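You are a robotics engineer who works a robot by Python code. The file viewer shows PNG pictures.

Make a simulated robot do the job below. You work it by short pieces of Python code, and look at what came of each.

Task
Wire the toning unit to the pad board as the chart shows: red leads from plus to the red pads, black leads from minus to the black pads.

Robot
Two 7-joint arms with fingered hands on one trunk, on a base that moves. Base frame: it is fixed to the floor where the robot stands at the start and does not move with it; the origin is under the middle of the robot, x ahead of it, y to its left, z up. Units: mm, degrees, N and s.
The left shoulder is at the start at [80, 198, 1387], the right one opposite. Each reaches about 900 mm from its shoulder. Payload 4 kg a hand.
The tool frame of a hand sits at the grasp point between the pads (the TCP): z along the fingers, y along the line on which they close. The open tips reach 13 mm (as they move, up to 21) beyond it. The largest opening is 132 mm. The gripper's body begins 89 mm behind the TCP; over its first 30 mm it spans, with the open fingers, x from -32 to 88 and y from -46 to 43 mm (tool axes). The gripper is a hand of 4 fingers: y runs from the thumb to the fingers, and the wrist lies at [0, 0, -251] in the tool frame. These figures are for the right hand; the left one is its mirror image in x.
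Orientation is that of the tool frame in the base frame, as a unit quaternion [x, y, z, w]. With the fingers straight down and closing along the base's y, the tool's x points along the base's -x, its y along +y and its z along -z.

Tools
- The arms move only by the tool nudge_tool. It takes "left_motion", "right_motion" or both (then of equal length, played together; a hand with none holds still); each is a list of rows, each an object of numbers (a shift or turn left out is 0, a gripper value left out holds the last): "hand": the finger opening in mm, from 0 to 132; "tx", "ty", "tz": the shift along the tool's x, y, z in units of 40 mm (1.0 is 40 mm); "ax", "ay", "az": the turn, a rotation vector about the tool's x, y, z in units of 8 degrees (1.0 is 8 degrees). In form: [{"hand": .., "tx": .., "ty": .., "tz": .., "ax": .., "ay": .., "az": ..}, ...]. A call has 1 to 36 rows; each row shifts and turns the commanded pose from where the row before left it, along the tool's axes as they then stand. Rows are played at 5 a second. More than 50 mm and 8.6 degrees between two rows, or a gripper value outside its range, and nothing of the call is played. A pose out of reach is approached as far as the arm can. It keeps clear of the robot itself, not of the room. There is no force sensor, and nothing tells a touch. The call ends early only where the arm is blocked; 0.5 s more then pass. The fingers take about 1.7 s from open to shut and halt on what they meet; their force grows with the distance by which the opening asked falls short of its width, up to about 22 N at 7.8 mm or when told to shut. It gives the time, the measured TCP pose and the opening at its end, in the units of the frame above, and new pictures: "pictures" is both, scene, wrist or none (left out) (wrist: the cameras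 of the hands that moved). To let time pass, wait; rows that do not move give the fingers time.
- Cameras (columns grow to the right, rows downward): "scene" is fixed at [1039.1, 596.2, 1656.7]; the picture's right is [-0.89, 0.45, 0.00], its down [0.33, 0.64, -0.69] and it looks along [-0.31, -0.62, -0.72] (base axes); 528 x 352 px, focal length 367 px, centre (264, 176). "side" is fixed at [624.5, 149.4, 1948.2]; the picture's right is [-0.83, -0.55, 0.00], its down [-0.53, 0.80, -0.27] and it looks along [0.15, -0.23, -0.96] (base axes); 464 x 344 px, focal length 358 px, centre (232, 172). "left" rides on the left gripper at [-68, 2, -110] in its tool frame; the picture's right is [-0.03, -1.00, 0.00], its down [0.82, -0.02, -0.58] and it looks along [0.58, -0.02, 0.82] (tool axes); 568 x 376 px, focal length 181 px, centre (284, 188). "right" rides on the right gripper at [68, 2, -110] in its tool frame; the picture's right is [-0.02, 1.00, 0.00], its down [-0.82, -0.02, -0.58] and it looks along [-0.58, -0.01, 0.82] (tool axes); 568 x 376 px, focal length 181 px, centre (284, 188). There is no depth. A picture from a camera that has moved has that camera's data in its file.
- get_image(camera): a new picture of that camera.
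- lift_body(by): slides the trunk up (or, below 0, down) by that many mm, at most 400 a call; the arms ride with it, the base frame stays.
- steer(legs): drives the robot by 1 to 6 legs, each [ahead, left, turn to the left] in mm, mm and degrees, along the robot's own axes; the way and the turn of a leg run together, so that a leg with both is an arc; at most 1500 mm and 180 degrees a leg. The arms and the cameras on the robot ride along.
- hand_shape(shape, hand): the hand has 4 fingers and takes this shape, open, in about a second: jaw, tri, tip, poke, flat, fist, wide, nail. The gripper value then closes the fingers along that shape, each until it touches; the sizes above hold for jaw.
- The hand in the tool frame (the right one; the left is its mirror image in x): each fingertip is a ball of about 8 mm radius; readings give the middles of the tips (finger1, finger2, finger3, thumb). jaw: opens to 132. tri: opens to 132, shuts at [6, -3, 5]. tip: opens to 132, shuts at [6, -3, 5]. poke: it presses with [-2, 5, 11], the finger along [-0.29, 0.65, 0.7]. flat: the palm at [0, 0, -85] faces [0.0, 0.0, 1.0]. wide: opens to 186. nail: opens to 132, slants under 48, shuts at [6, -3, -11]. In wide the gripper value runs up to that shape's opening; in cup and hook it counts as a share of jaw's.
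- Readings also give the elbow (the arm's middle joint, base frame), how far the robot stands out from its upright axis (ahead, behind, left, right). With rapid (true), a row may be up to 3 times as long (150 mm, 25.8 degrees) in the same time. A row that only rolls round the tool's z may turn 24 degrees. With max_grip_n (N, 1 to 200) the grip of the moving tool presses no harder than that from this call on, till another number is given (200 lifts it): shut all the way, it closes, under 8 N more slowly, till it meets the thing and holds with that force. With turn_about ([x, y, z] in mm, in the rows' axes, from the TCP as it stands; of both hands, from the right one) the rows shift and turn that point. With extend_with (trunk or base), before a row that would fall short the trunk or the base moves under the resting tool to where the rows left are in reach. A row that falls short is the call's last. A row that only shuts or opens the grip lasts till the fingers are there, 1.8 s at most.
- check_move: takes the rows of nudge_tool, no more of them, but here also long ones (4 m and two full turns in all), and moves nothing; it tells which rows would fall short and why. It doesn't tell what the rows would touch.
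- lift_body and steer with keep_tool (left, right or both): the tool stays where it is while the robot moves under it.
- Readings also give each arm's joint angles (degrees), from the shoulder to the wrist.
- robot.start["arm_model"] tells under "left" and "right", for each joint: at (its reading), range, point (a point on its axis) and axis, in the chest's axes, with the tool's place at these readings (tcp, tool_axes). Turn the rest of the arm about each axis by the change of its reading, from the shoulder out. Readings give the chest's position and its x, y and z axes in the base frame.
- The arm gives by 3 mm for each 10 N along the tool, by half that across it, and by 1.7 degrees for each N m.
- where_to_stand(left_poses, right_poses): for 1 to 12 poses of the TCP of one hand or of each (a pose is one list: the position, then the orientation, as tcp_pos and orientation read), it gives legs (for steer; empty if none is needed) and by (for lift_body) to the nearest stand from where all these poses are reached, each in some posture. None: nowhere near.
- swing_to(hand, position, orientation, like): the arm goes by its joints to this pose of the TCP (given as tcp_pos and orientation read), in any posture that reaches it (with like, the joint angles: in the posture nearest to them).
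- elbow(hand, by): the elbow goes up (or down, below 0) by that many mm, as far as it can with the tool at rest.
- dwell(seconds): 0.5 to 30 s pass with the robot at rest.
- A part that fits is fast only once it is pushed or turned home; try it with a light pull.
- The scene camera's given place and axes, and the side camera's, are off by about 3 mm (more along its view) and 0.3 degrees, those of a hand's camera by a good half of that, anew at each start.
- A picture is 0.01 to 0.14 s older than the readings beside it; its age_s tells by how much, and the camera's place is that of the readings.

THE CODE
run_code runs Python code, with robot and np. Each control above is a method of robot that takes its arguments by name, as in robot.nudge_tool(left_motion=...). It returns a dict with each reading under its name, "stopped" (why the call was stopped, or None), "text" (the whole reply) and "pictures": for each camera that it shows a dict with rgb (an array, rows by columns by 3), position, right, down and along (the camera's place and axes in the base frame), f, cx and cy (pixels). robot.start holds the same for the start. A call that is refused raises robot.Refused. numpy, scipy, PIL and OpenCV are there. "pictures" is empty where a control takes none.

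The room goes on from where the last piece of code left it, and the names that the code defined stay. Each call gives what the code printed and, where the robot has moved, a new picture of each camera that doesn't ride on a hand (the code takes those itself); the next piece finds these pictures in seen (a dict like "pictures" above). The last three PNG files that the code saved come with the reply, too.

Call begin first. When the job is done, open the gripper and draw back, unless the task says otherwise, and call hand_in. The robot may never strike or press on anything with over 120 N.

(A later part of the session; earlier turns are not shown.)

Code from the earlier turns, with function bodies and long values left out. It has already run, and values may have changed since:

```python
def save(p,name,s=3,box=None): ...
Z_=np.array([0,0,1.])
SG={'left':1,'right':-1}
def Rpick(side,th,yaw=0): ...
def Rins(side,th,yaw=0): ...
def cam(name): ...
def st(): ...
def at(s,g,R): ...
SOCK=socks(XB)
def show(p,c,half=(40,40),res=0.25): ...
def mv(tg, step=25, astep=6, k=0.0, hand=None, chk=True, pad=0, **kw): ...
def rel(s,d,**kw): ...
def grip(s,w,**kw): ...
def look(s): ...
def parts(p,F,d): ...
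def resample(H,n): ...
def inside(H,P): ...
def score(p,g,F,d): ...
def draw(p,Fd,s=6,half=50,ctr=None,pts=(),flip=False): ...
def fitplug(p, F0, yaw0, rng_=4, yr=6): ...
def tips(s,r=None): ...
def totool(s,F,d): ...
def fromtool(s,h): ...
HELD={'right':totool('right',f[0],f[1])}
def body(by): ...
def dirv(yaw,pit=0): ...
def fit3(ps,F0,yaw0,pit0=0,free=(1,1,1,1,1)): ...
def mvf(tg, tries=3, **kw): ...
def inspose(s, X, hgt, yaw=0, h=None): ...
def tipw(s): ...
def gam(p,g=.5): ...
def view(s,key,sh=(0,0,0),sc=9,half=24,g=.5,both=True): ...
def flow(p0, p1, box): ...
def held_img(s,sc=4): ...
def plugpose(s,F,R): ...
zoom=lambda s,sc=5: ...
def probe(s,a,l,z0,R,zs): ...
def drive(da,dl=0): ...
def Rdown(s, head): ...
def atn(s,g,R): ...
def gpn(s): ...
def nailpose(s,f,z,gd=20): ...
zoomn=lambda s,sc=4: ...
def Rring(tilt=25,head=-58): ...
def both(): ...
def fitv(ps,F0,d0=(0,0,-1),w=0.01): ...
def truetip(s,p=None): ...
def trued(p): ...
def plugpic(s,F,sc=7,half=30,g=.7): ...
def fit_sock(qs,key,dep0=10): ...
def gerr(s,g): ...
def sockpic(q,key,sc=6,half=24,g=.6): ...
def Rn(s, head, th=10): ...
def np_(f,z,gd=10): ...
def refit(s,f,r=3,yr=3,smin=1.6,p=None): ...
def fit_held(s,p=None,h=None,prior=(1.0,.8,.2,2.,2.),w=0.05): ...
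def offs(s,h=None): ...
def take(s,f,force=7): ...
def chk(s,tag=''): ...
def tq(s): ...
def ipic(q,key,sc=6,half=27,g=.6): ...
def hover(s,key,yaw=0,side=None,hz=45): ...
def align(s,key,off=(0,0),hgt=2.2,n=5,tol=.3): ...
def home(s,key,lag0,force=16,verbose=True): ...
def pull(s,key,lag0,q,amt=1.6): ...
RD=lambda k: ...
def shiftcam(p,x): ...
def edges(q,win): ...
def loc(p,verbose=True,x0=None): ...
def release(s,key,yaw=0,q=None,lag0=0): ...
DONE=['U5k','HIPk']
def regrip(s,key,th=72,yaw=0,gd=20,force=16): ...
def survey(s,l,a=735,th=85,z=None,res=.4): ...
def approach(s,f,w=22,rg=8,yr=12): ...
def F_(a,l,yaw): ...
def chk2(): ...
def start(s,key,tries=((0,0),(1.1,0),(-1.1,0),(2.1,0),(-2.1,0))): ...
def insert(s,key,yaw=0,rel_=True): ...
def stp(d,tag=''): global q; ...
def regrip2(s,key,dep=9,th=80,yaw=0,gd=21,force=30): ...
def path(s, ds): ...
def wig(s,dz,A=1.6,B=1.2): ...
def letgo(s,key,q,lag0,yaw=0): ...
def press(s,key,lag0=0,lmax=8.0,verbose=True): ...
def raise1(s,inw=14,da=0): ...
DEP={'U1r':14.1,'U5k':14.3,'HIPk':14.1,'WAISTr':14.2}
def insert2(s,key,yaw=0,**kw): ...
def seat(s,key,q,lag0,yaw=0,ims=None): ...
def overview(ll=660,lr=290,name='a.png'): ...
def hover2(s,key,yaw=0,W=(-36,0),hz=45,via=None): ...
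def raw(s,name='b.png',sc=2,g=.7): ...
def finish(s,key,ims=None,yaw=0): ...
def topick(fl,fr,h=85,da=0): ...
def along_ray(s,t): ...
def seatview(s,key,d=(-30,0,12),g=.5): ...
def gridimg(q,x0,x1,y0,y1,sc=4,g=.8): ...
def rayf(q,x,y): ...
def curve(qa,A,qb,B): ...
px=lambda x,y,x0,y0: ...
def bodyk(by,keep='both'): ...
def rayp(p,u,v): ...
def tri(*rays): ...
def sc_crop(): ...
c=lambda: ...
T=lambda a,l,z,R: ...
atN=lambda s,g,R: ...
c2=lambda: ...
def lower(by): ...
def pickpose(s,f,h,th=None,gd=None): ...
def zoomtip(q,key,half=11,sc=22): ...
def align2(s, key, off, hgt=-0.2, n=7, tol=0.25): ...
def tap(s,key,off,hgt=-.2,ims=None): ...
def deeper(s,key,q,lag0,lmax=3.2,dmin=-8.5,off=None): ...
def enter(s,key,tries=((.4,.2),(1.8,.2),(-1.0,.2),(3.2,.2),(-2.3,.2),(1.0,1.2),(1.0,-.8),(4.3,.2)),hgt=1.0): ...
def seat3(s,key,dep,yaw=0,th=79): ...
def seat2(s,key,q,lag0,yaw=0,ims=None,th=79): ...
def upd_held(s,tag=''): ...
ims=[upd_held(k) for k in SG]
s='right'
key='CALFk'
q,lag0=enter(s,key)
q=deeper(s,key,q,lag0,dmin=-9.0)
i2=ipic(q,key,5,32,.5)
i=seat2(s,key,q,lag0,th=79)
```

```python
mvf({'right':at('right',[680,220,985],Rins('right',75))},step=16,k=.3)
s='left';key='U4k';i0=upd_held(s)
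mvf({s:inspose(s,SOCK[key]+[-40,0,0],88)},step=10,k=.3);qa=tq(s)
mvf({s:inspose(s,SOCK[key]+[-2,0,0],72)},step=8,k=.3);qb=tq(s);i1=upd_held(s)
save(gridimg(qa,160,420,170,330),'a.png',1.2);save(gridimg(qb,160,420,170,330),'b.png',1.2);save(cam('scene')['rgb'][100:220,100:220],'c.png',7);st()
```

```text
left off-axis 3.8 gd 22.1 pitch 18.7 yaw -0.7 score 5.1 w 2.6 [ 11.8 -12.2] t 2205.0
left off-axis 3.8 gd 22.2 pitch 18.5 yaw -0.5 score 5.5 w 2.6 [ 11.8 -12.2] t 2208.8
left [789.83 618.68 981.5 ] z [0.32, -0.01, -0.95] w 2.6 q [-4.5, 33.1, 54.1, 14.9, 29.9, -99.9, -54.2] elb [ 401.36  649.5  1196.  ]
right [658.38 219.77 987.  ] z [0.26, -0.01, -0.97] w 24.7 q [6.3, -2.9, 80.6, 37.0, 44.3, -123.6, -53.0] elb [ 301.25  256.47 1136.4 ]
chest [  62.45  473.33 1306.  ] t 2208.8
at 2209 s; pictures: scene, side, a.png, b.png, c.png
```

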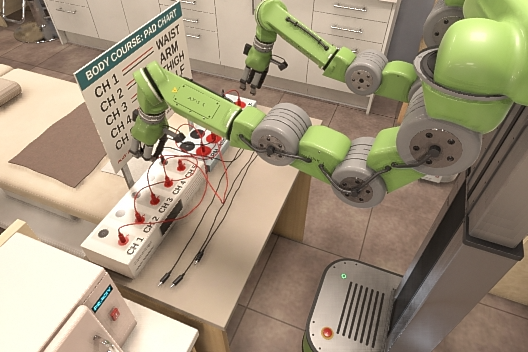

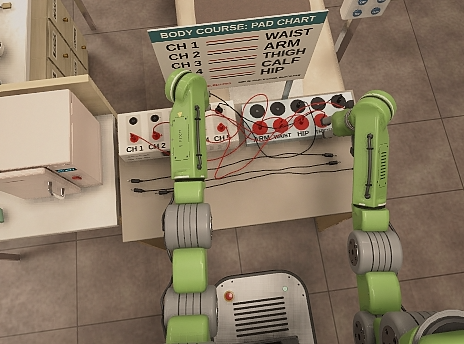

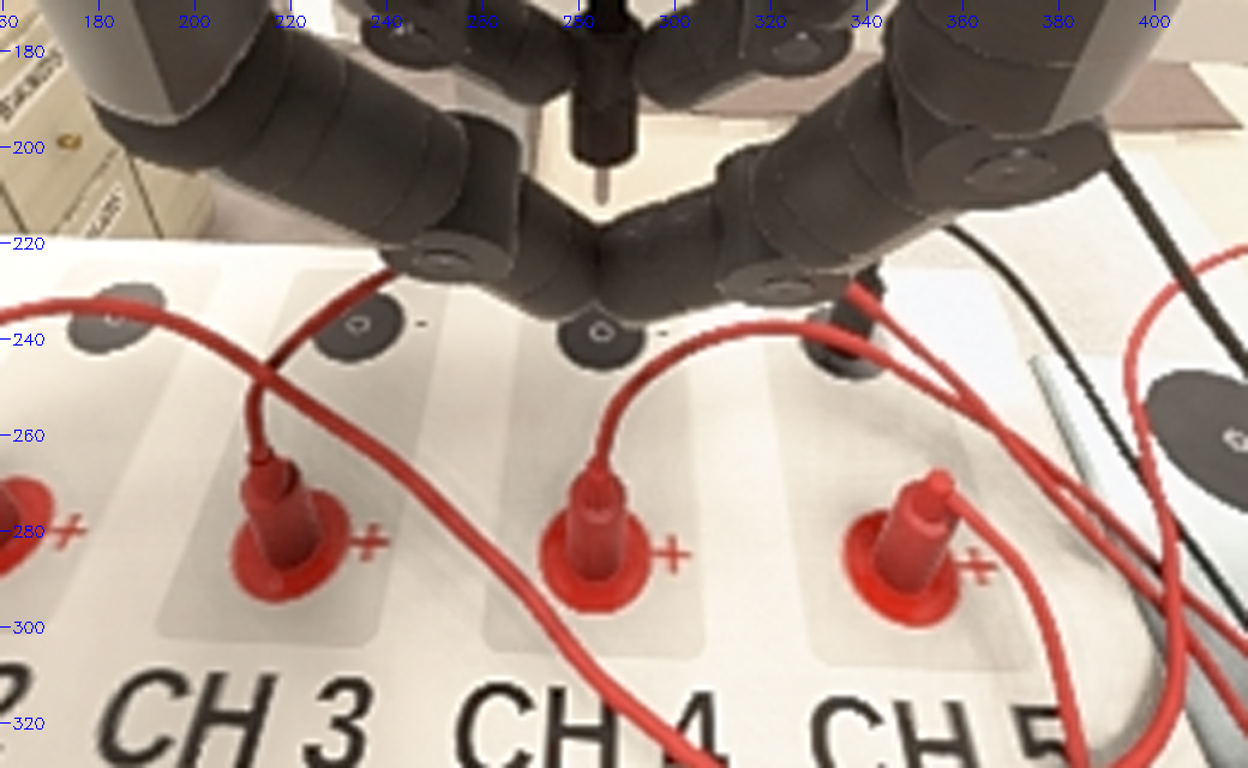

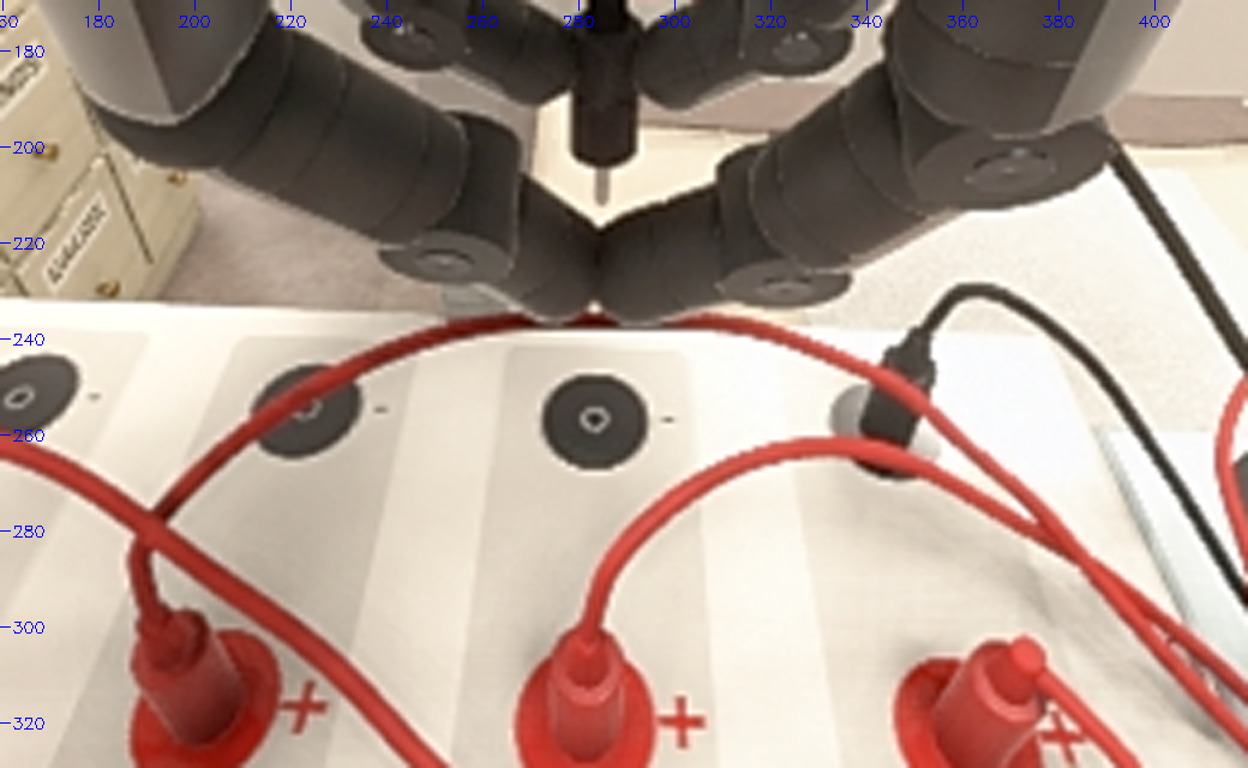

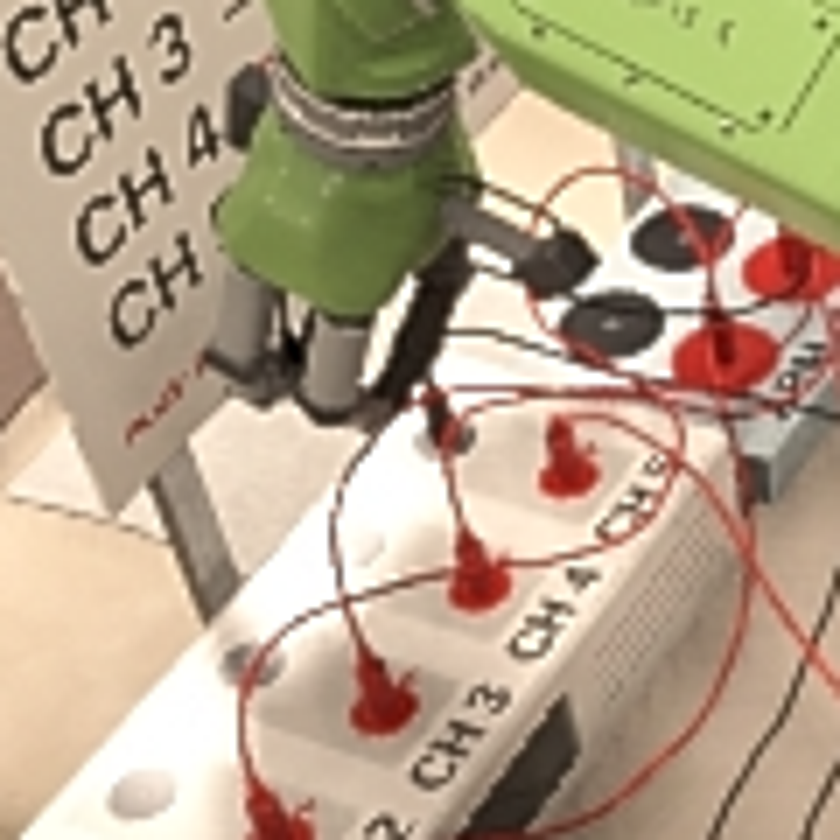

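```python
mv({s:inspose(s,SOCK[key]+[1,0,0],30)},step=8,k=.3)
mv({s:inspose(s,SOCK[key],7)},step=6);raw(s)
q=tq(s);h,x,sc_=fit_held(s,q);print(offs(s,h),sc_)
q,lag0=enter(s,key);q=deeper(s,key,q,lag0,dmin=-9.0);i2=ipic(q,key,5,32,.5);save(i2,'a.png',1.5)
```

```text
off-axis 3.9 gd 22.3 pitch 18.5 yaw -0.3 5.743939079492058
  aligned2 [1.06 0.38 0.82] lag [0.29 0.21 0.46] 6
  in (0.4, 0.2) 1.3 0.6 -0.8/-0.3 | 1.5 0.8 -1.7/0.1 | 1.4 0.1 -3.3/-0.2 | 1.6 0.2 -3.7/0.7
  in hand now off-axis 4.7 gd 22.3 pitch 18.3 yaw -0.3 [ 0.8 -0.   0.1 -0.2  0.2]
  deeper -4.7/0.9/g24 | -5.5/1.2/g24 | -5.8/2.1/g24 | -6.5/2.6/g24 | -8.9/1.4/g24 | -9.0/2.5/g24 | -9.7/2.9/g24
at 2221 s; pictures: scene, side, b.png, a.png
```

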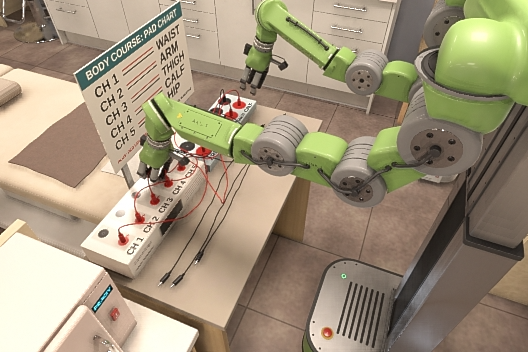

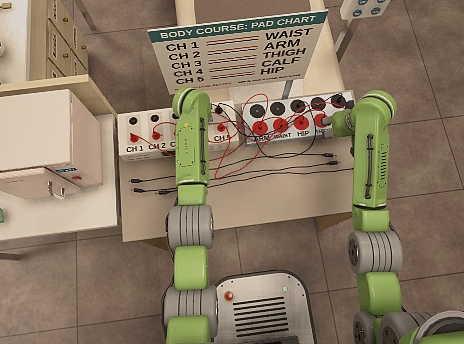

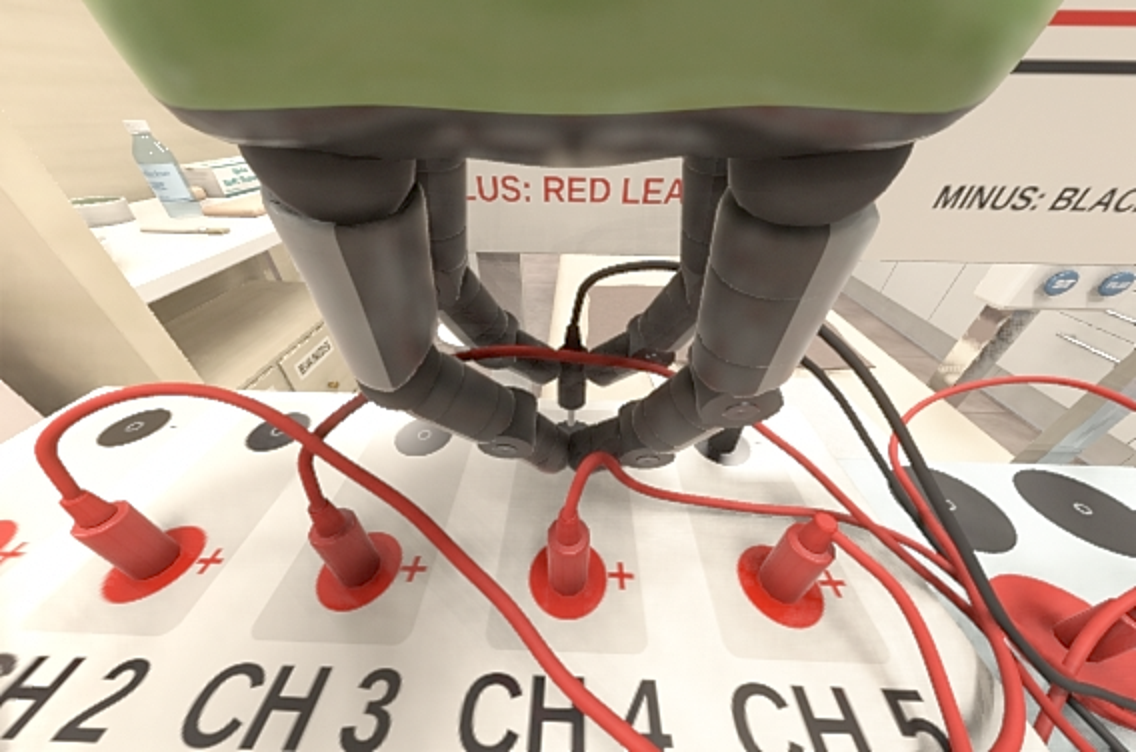

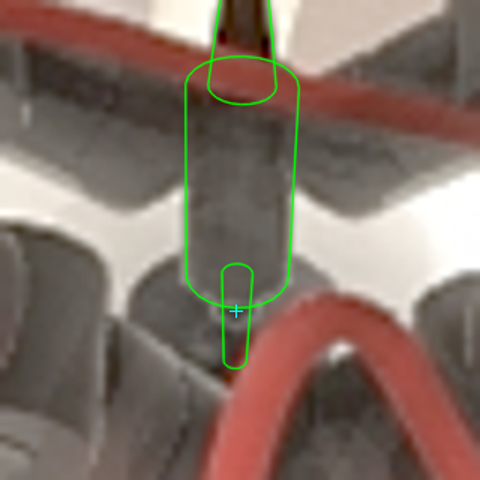

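```python
i=seat2(s,key,q,lag0,th=77);save(i,'b.png',1.4)
pl,pr=overview(720,290)
```

```text
seat U4k [ 8.    0.47 -1.27] [ 7.94  0.12 -2.35]
  regrip err [ 0.07 -0.29 -0.03] lag0 [0.35 0.38 0.47]
  press p -9.5/0.4/x0.2 | p -10.1/1.8/x0.0 | p -10.9/3.0/x0.1 | p -11.0/3.8/x0.3 | w -11.8/4.3/x0.7 | w -12.7/4.6/x1.0 | w -13.2/5.4/x1.0 | w -14.2/5.7/x0.5 | w -14.4/6.5/x0.4 | w -14.5/7.4/x0.3
  seat U4k [11.51  0.5  -1.29] [11.87  0.66 -1.15]
  regrip err [0.67 0.39 0.01] lag0 [-0.43 -0.25  0.29]
  press p -14.0/-0.3/x0.2 | p -14.5/1.2/x0.9 | p -14.7/2.9/x0.9 | p -14.8/3.7/x1.2 | w -15.0/4.8/x1.1 | w -15.2/5.9/x1.2 | w -15.3/6.8/x1.1
  seat U4k [12.13  0.46 -1.09] [12.14  0.25 -1.03]
  regrip err [-0.04  0.15 -0.41] lag0 [-0.05  0.09  1.18]
  press p -13.0/1.1/x0.0 | p -13.3/2.7/x0.2 | p -13.7/3.5/x0.7 | w -14.1/4.3/x0.3 | w -14.4/5.4/x0.3 | w -14.5/6.6/x0.7
  seat U4k [13.86 -0.22  0.11] [13.19 -0.19 -0.79]
U4k depth 13.5
at 2295 s; pictures: scene, side, b.png, a.png
```

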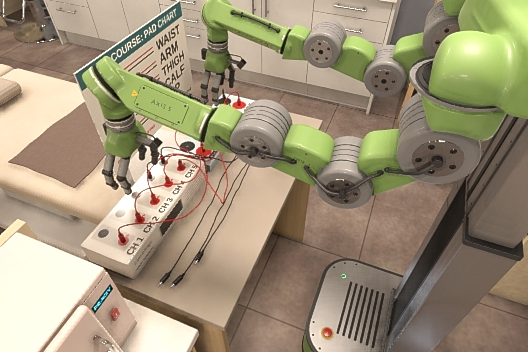

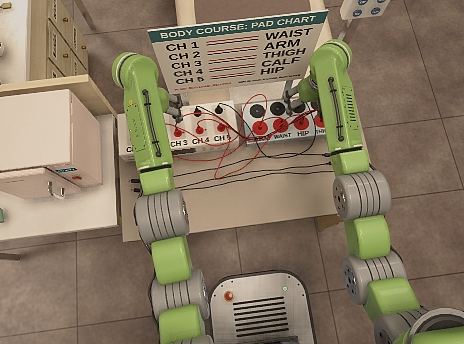

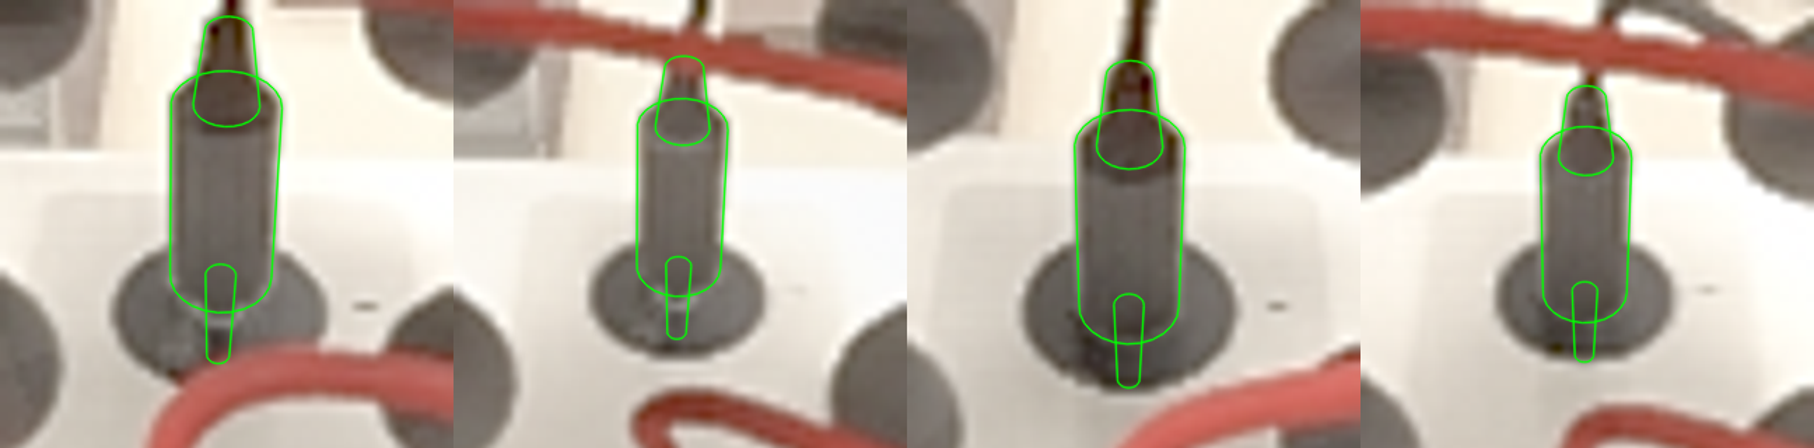

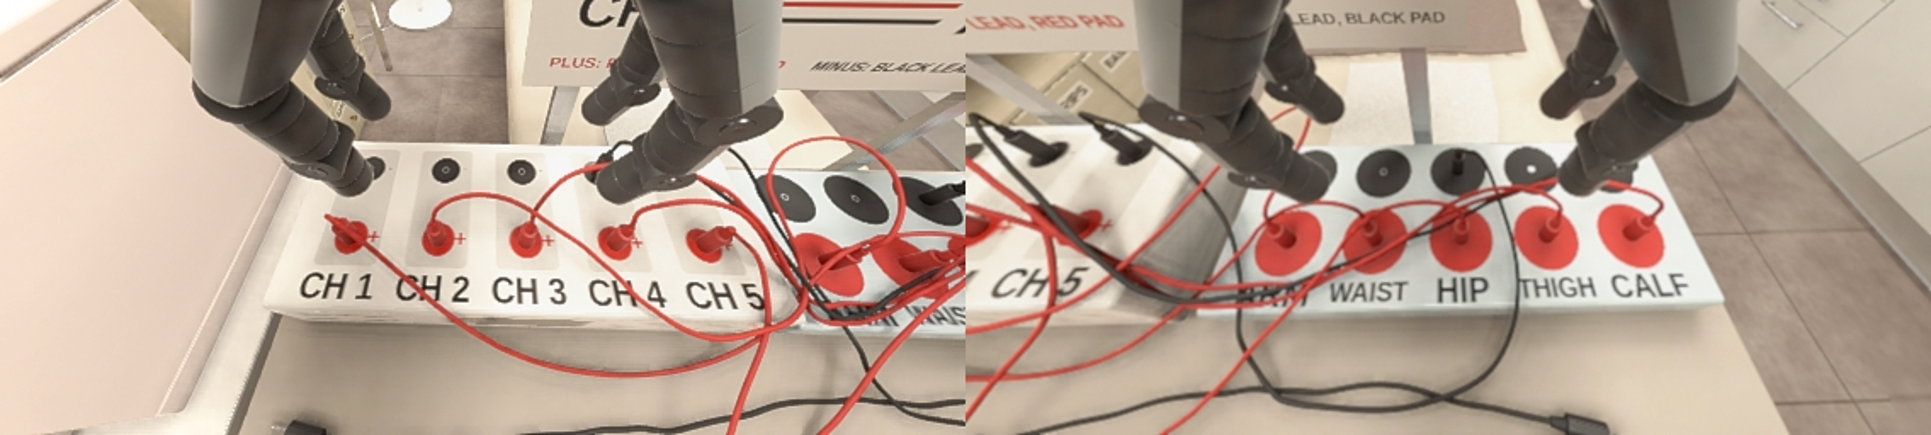

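```python
def seat3(s,key,dep,yaw=0,th=80,gd=23,n=3,good=13.9):
    for k in range(n):
        q,lag0=regrip2(s,key,dep,th=th,yaw=yaw,gd=gd);q=press(s,key,lag0);im,dep=letgo(s,key,q,lag0,yaw)
        if dep>=good: break
        if dep<7: save(im,'a.png',1.5);raise RuntimeError('look at seat')
    DEP[key]=round(float(dep),1);print(key,'depth',DEP[key])
    if key not in DONE: DONE.append(key)
    rel(s,-dirv(yaw)*10+Z_*25,step=14);return im
s='left';key='U4k'
mvf({'right':at('right',[680,220,985],Rins('right',75)),s:at(s,[765,619,1000],Rins(s,80))},step=16,k=.3)
grip(s,25)
i=seat3(s,key,13.5,th=81,gd=23.5,n=1);save(i,'a.png',1.6)
```

```text
regrip err [-0.08  0.29  0.55] lag0 [-0.5  -0.32  2.1 ]
  press p -16.0/-0.1/x1.3 | p -16.4/1.5/x1.4 | p -16.7/3.2/x1.3 | w -17.9/3.3/x2.4 | w -18.3/4.1/x2.0 | w -18.5/5.2/x2.1
  seat U4k [13.43 -0.27 -2.17] [15.34  0.06  1.43]
U4k depth 13.4
at 2320 s; pictures: scene, side, a.png
```

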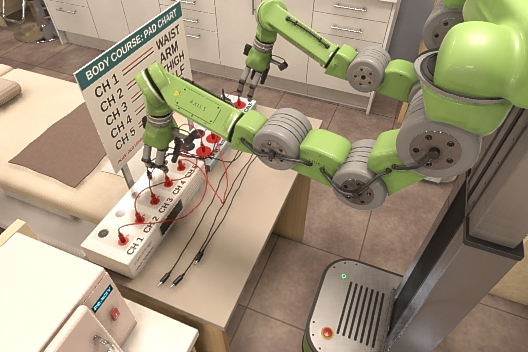

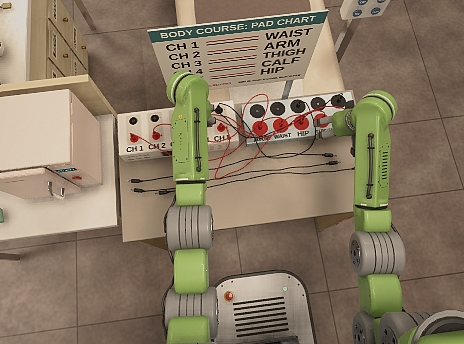

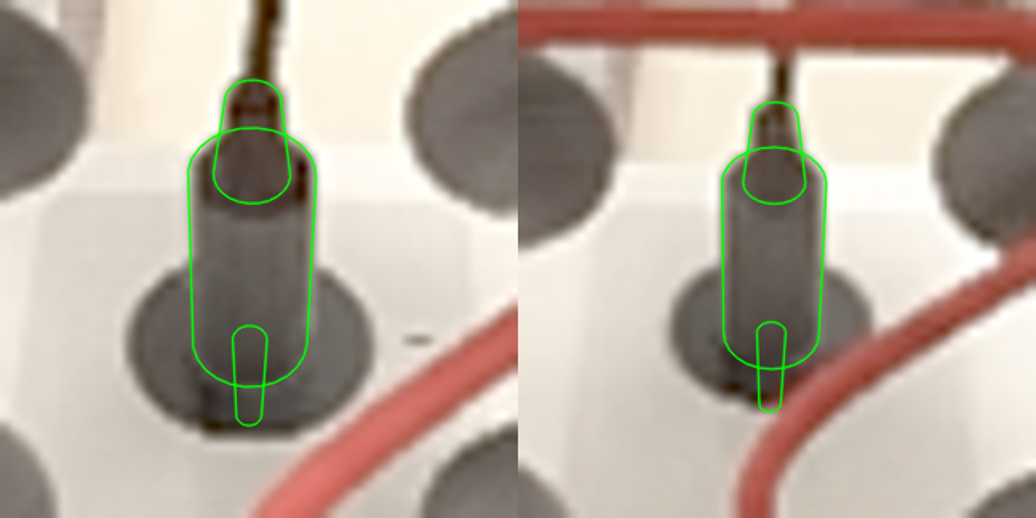

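```python
import inspect
fs=[(k,v) for k,v in globals().items() if inspect.isfunction(v)]
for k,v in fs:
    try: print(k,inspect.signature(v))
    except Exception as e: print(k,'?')
st()
print(DEP)
```

```text
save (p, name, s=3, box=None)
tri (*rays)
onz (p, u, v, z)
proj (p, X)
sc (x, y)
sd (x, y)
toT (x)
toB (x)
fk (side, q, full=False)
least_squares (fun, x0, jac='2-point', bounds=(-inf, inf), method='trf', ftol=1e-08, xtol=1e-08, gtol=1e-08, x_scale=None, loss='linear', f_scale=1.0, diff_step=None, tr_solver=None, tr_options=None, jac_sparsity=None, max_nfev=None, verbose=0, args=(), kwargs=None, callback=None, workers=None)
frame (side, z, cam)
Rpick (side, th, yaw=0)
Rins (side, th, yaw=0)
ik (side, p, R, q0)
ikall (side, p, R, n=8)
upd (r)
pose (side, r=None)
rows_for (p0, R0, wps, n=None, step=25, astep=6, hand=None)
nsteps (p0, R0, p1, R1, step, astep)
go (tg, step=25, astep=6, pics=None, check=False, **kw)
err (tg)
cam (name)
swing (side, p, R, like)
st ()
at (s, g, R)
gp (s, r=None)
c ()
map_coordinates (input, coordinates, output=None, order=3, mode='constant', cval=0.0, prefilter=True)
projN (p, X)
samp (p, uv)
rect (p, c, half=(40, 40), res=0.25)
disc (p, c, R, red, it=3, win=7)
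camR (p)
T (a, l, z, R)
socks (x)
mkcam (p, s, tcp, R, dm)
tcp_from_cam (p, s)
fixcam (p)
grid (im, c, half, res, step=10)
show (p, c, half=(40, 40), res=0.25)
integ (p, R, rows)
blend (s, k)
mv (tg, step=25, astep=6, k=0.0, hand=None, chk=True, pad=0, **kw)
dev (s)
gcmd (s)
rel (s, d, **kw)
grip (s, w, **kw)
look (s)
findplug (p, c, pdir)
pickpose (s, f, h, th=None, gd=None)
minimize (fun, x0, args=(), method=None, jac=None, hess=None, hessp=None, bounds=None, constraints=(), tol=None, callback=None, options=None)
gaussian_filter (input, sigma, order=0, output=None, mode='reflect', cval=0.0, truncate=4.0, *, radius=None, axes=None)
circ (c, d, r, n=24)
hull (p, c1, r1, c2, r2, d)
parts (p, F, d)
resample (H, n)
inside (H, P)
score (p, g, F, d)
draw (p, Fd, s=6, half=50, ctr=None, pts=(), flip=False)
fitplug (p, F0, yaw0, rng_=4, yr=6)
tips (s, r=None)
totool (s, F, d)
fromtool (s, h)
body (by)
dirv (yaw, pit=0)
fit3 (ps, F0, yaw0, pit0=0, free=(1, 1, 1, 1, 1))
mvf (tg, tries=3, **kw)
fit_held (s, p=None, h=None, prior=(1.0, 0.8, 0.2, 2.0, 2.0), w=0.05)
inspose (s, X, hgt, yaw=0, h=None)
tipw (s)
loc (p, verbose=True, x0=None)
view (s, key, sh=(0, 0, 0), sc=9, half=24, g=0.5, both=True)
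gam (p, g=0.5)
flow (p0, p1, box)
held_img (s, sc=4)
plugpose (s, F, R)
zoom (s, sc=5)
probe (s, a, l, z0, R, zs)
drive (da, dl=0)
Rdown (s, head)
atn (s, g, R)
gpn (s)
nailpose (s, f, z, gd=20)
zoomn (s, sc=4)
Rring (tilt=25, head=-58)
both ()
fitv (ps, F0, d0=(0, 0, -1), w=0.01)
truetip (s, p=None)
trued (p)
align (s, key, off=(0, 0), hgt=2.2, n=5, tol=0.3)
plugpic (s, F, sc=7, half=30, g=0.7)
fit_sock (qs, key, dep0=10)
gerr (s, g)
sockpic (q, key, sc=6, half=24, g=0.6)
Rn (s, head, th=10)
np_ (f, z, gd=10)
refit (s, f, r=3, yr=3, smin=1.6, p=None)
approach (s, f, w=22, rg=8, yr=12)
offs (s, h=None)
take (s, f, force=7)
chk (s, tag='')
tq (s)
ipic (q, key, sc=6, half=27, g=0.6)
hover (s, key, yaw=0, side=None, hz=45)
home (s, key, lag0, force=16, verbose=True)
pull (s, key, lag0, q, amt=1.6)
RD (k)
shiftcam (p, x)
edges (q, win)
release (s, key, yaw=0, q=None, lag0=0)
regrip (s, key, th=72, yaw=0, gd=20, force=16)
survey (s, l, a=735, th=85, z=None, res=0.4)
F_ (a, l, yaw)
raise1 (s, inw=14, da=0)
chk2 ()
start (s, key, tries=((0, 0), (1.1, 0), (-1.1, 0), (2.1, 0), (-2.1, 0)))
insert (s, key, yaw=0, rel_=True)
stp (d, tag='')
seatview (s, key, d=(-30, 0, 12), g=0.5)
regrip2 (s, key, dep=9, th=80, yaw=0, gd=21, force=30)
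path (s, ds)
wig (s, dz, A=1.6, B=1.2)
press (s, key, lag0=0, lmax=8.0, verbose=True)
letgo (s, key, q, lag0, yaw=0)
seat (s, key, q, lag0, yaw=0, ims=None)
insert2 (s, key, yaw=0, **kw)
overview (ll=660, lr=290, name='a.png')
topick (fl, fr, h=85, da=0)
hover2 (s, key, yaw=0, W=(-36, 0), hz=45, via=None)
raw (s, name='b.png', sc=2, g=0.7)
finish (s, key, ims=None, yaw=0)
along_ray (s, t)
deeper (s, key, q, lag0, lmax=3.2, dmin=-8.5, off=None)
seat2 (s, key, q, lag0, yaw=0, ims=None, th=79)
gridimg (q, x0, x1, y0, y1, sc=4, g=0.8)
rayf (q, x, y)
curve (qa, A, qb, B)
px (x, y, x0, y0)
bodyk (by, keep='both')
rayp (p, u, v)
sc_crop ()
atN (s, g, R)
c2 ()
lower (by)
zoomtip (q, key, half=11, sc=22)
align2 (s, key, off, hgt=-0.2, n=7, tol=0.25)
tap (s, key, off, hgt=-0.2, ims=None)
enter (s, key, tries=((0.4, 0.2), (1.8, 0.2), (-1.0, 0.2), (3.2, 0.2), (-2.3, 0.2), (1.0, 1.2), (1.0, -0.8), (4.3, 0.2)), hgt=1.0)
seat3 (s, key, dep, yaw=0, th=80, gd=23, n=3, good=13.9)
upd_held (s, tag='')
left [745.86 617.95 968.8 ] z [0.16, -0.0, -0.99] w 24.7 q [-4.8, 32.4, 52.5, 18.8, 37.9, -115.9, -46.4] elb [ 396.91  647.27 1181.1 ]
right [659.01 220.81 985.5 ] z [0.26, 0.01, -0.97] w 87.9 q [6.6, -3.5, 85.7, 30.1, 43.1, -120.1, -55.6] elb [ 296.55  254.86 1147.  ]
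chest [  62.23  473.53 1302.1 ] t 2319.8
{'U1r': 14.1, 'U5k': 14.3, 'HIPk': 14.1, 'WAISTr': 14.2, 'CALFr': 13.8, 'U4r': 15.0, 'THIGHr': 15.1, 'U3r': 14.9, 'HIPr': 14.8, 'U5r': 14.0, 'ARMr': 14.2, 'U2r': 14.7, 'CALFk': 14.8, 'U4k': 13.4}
at 2320 s; pictures: none, as the robot has not moved
```

```python
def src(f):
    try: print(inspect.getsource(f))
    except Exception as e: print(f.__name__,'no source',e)
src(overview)
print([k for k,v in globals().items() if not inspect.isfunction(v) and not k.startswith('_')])
```

```text
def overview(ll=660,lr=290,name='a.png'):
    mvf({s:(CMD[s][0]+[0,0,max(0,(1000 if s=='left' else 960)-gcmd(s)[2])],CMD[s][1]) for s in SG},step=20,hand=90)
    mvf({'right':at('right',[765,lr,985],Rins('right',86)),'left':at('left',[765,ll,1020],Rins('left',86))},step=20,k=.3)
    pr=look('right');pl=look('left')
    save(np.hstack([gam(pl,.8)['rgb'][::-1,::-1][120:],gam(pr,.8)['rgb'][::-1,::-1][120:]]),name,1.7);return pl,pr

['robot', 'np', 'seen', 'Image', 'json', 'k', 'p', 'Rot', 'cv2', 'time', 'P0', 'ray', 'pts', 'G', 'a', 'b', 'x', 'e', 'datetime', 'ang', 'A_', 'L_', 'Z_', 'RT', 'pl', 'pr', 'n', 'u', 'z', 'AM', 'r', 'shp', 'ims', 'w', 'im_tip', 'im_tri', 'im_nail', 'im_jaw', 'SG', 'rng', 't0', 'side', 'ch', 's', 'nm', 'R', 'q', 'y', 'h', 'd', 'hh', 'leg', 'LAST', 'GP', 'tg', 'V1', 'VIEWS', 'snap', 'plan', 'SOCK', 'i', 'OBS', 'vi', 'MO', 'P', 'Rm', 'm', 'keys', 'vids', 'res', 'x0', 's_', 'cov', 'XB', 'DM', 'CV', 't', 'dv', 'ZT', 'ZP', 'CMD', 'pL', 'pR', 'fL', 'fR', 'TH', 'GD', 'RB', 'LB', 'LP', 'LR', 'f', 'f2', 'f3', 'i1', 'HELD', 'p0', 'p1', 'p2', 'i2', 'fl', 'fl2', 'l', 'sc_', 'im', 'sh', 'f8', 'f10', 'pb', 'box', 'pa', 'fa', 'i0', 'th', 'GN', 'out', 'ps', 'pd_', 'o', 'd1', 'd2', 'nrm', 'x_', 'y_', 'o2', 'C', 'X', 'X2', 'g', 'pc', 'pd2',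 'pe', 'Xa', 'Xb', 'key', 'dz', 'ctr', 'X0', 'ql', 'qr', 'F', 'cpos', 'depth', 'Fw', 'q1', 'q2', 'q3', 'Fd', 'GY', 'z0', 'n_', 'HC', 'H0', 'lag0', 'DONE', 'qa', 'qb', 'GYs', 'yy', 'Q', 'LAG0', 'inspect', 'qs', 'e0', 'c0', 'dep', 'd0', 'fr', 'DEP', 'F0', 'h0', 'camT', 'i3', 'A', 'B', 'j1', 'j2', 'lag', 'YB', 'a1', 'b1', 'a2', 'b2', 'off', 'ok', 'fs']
at 2320 s; pictures: none, as the robot has not moved
```

```python
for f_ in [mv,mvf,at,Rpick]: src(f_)
mvf({'left':at('left',[700,640,1010],Rins('left',75))},step=20,k=.3)
mvf({'left':at('left',[640,740,1000],Rins('left',72)),'right':at('right',[640,220,975],Rins('right',72))},step=20,k=.3,hand=60)
pl=look('left');pr=look('right')
save(show(pl,(600,760,804),(130,200),0.5),'a.png',1)
save(show(pr,(600,200,804),(130,200),0.5),'b.png',1)
st()
```

```text
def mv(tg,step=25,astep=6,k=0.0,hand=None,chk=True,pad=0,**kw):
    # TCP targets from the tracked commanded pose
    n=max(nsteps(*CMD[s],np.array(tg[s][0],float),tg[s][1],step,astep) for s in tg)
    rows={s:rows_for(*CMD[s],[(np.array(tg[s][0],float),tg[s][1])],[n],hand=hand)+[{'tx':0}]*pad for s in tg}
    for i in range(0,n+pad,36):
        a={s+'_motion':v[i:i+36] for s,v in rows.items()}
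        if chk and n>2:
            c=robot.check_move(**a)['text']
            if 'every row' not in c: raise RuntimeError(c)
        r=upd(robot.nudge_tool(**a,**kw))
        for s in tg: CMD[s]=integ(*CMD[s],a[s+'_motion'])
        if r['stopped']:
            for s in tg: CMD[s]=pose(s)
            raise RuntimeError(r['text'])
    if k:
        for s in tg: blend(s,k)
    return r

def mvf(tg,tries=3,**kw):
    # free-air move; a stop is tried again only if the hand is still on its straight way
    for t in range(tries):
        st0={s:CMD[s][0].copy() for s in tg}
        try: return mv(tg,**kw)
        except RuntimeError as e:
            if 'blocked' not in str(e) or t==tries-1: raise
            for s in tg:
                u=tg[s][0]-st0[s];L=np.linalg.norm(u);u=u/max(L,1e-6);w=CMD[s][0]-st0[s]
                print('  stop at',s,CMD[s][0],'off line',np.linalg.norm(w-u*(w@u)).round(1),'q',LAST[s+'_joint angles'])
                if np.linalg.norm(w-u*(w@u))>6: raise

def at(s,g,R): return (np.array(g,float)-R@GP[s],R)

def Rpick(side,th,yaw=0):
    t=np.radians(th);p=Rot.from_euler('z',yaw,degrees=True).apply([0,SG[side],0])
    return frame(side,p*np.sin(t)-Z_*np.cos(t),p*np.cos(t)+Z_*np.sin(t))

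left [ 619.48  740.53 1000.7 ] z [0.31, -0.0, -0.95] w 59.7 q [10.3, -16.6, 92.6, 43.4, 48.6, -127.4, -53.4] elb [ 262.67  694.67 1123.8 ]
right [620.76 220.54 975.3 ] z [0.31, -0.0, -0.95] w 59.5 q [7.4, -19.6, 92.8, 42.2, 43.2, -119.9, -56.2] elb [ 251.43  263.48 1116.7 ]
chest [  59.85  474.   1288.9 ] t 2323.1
at 2323 s; pictures: scene, side, a.png, b.png
```

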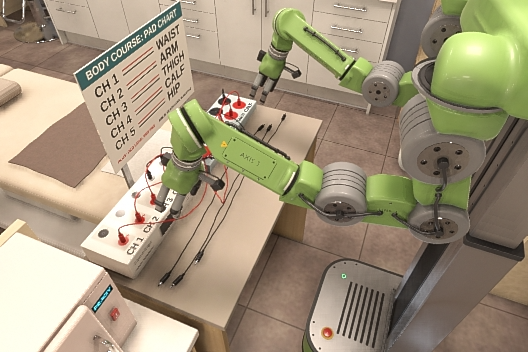

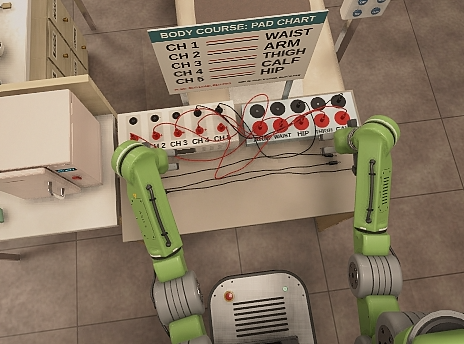

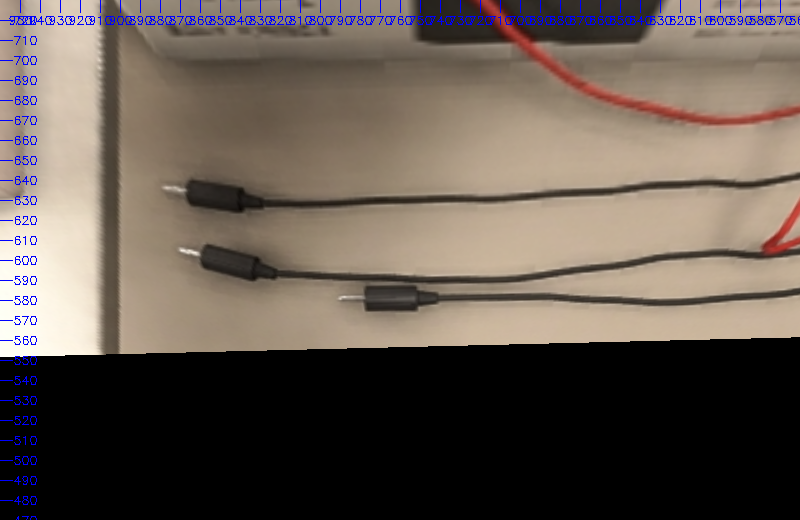

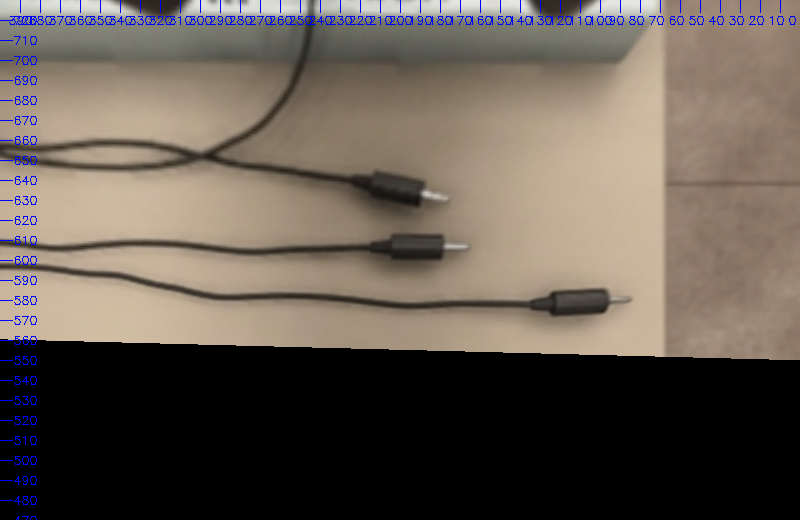

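```python
fl=F_(581,777,90);fr=F_(579,97,-87)
mvf({'left':pickpose('left',fl,85,th=55),'right':pickpose('right',fr,85,th=55)},step=20,astep=6,k=.3,hand=34)
pl=look('left');pr=look('right')
save(np.hstack([show(pl,(590,790,804),(70,90),0.3),show(pr,(590,140,804),(70,90),0.3)]),'a.png',1)
st()
```

```text
left [579.93 760.73 910.6 ] z [-0.0, 0.82, -0.58] w 33.6 q [-14.3, -3.8, 58.3, 42.8, -5.1, -135.0, -126.8] elb [ 280.29  633.24 1053.  ]
right [576.51 113.25 911.3 ] z [0.04, -0.82, -0.57] w 34.0 q [-6.3, -11.2, 63.6, 45.2, -15.2, -119.1, -144.0] elb [ 259.4   289.41 1049.1 ]
chest [  60.    473.87 1288.9 ] t 2327.5
at 2328 s; pictures: scene, side, a.png
```

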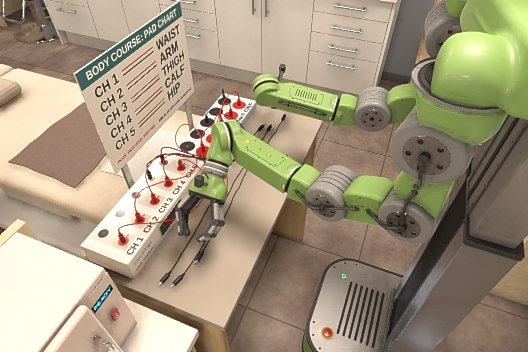

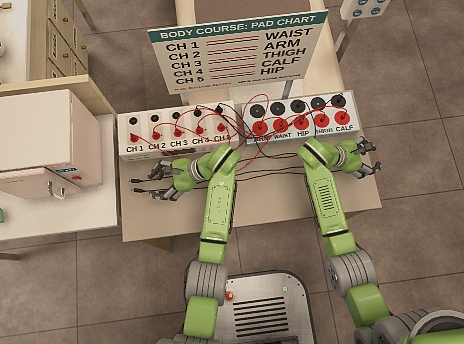

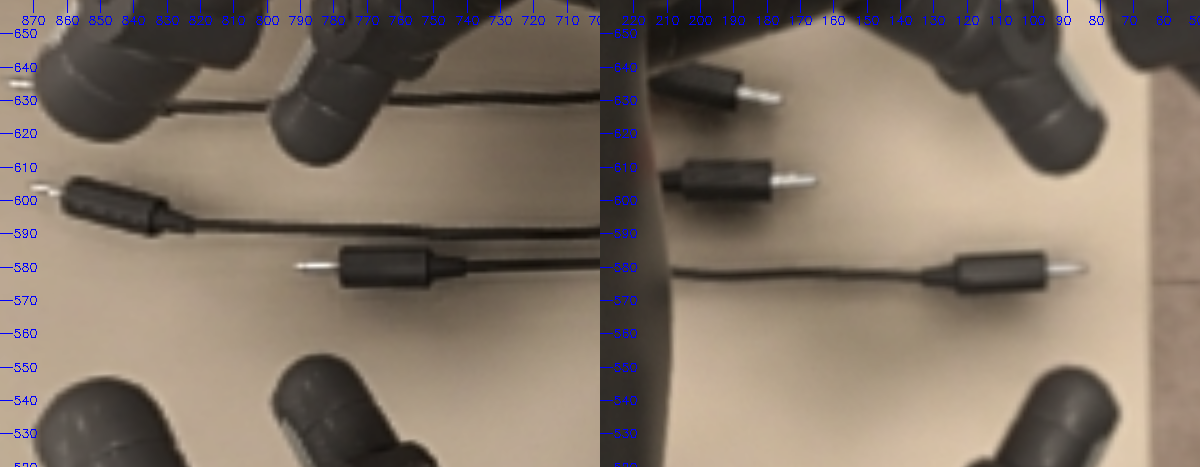

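```python
fl=F_(580,777.5,90)
fl,p=approach('left',fl,w=30,rg=6)
save(draw(gam(p,.7),[fl[:2]],5,60,pts=tips('left')),'a.png',1)
```

```text
fit [579.61 777.12] 90.1 score 4.1 dev [-0.35  0.33  0.28]
  fit [580.25 778.02] 90.2 score 4.6 dev [ 0.12 -0.15 -0.94]
at 2331 s; pictures: scene, side, a.png
```

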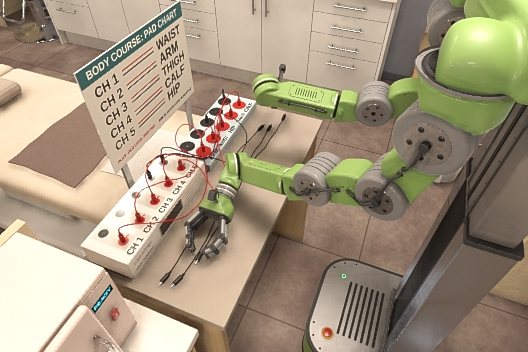

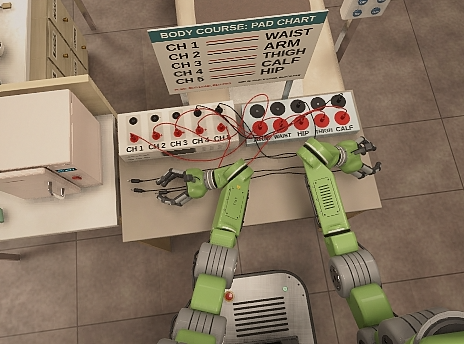

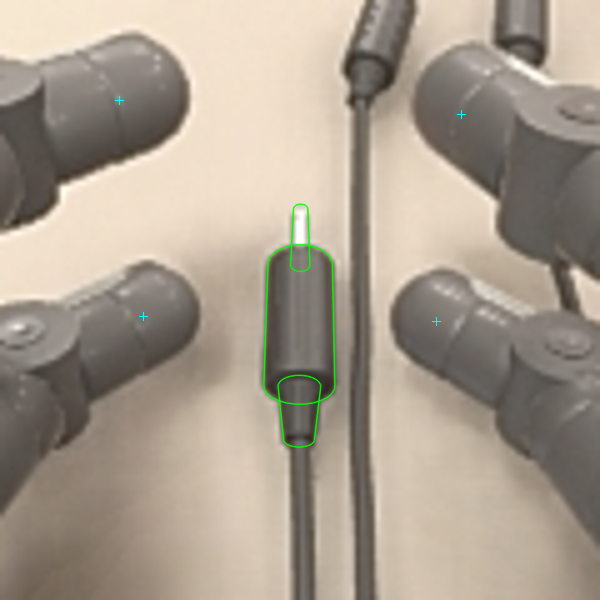

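```python
im=take('left',fl);save(im,'a.png',1);raw('left')
```

```text
fit [580.31 777.07] 90.1 score 4.5 dev [-0.7  -0.8  -0.16]
  fit [579.61 777.78] 90.4 score 4.4 dev [0.12 0.34 0.64]
  l shift 0.71
  grip 0.1 [[17.6, 14.4, 4.7], [17.4, -11.9, 5.0]]
  before off-axis 2.6 gd 22.2 pitch 18.0 yaw 0.3 
  after  off-axis 2.6 gd 22.2 pitch 18.1 yaw -0.3 2.8 [[17.5, 13.0, 4.9], [17.4, -10.9, 5.2]]
at 2337 s; pictures: scene, side, a.png, b.png
```

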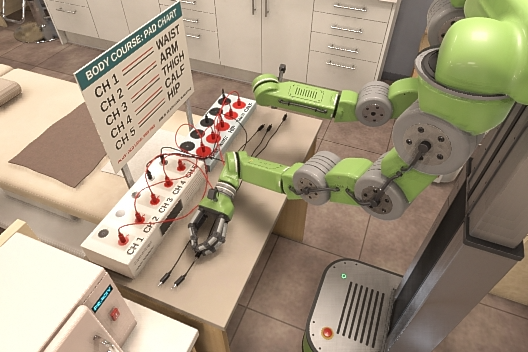

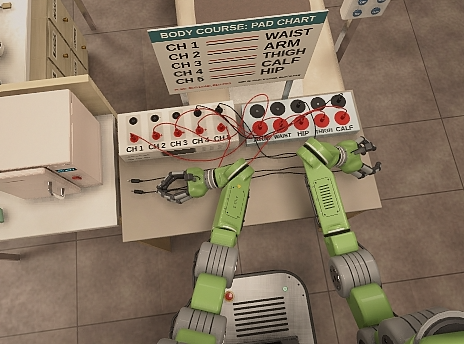

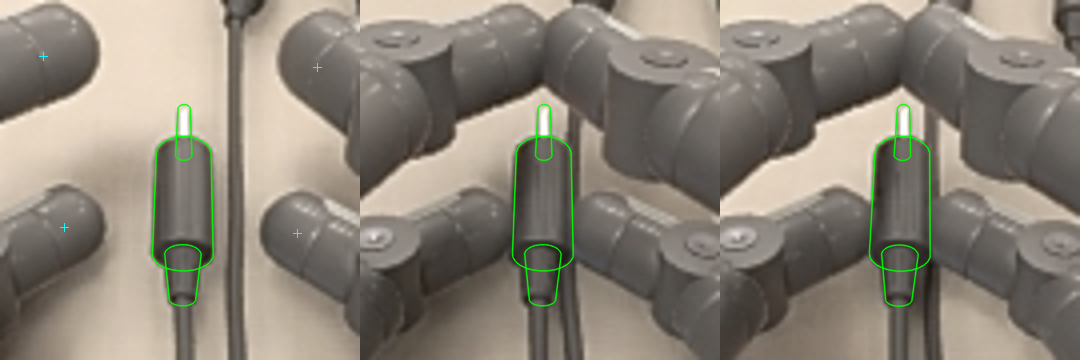

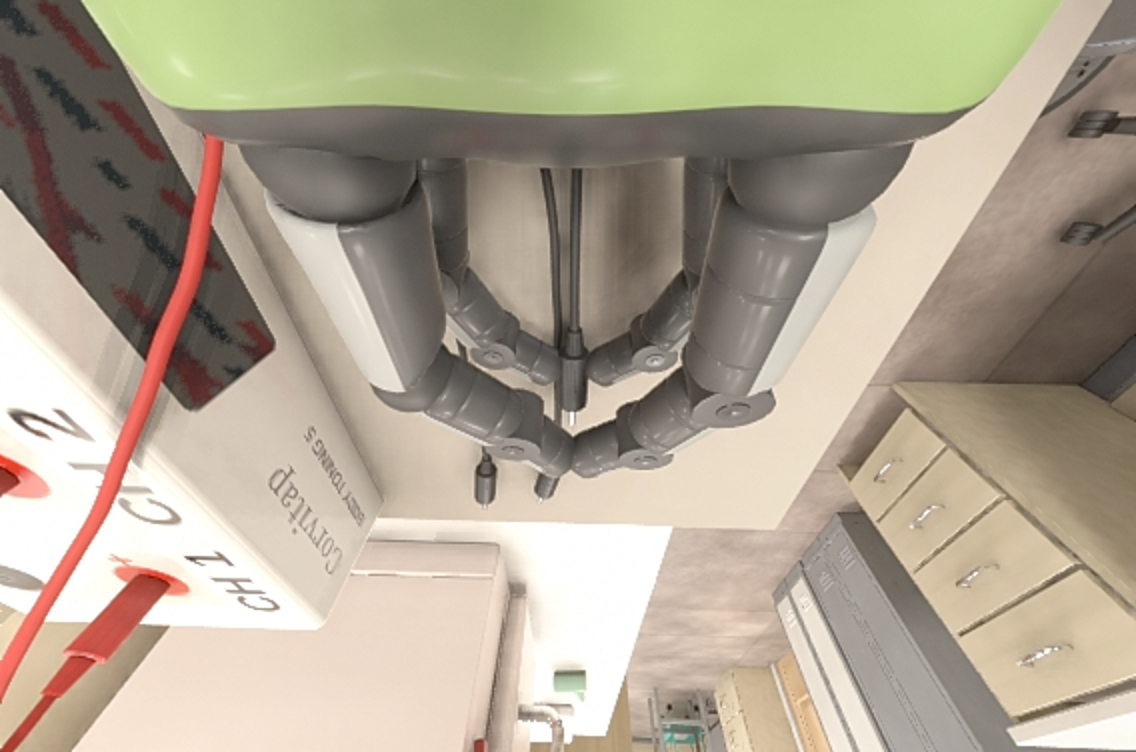

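```python
raise1('left',inw=18,da=-15)
im=upd_held('left')
fr=F_(579.5,96.5,-87)
fr,p=approach('right',fr,w=20,rg=8)
i2=draw(gam(p,.7),[fr[:2]],5,60,pts=tips('right'))
save(im,'b.png',1);save(i2,'a.png',1)
```

```text
left off-axis 2.6 gd 22.1 pitch 20.1 yaw -0.7 score 3.8 w 0.1 [ 13.  -10.9] t 2339.9
  fit [574.4   95.97] -85.2 score 3.2 dev [ 0.02  0.55 -0.92]
  fit [573.89  96.02] -85.2 score 3.5 dev [ 0.63 -0.09 -0.58]
at 2344 s; pictures: scene, side, b.png, a.png
```

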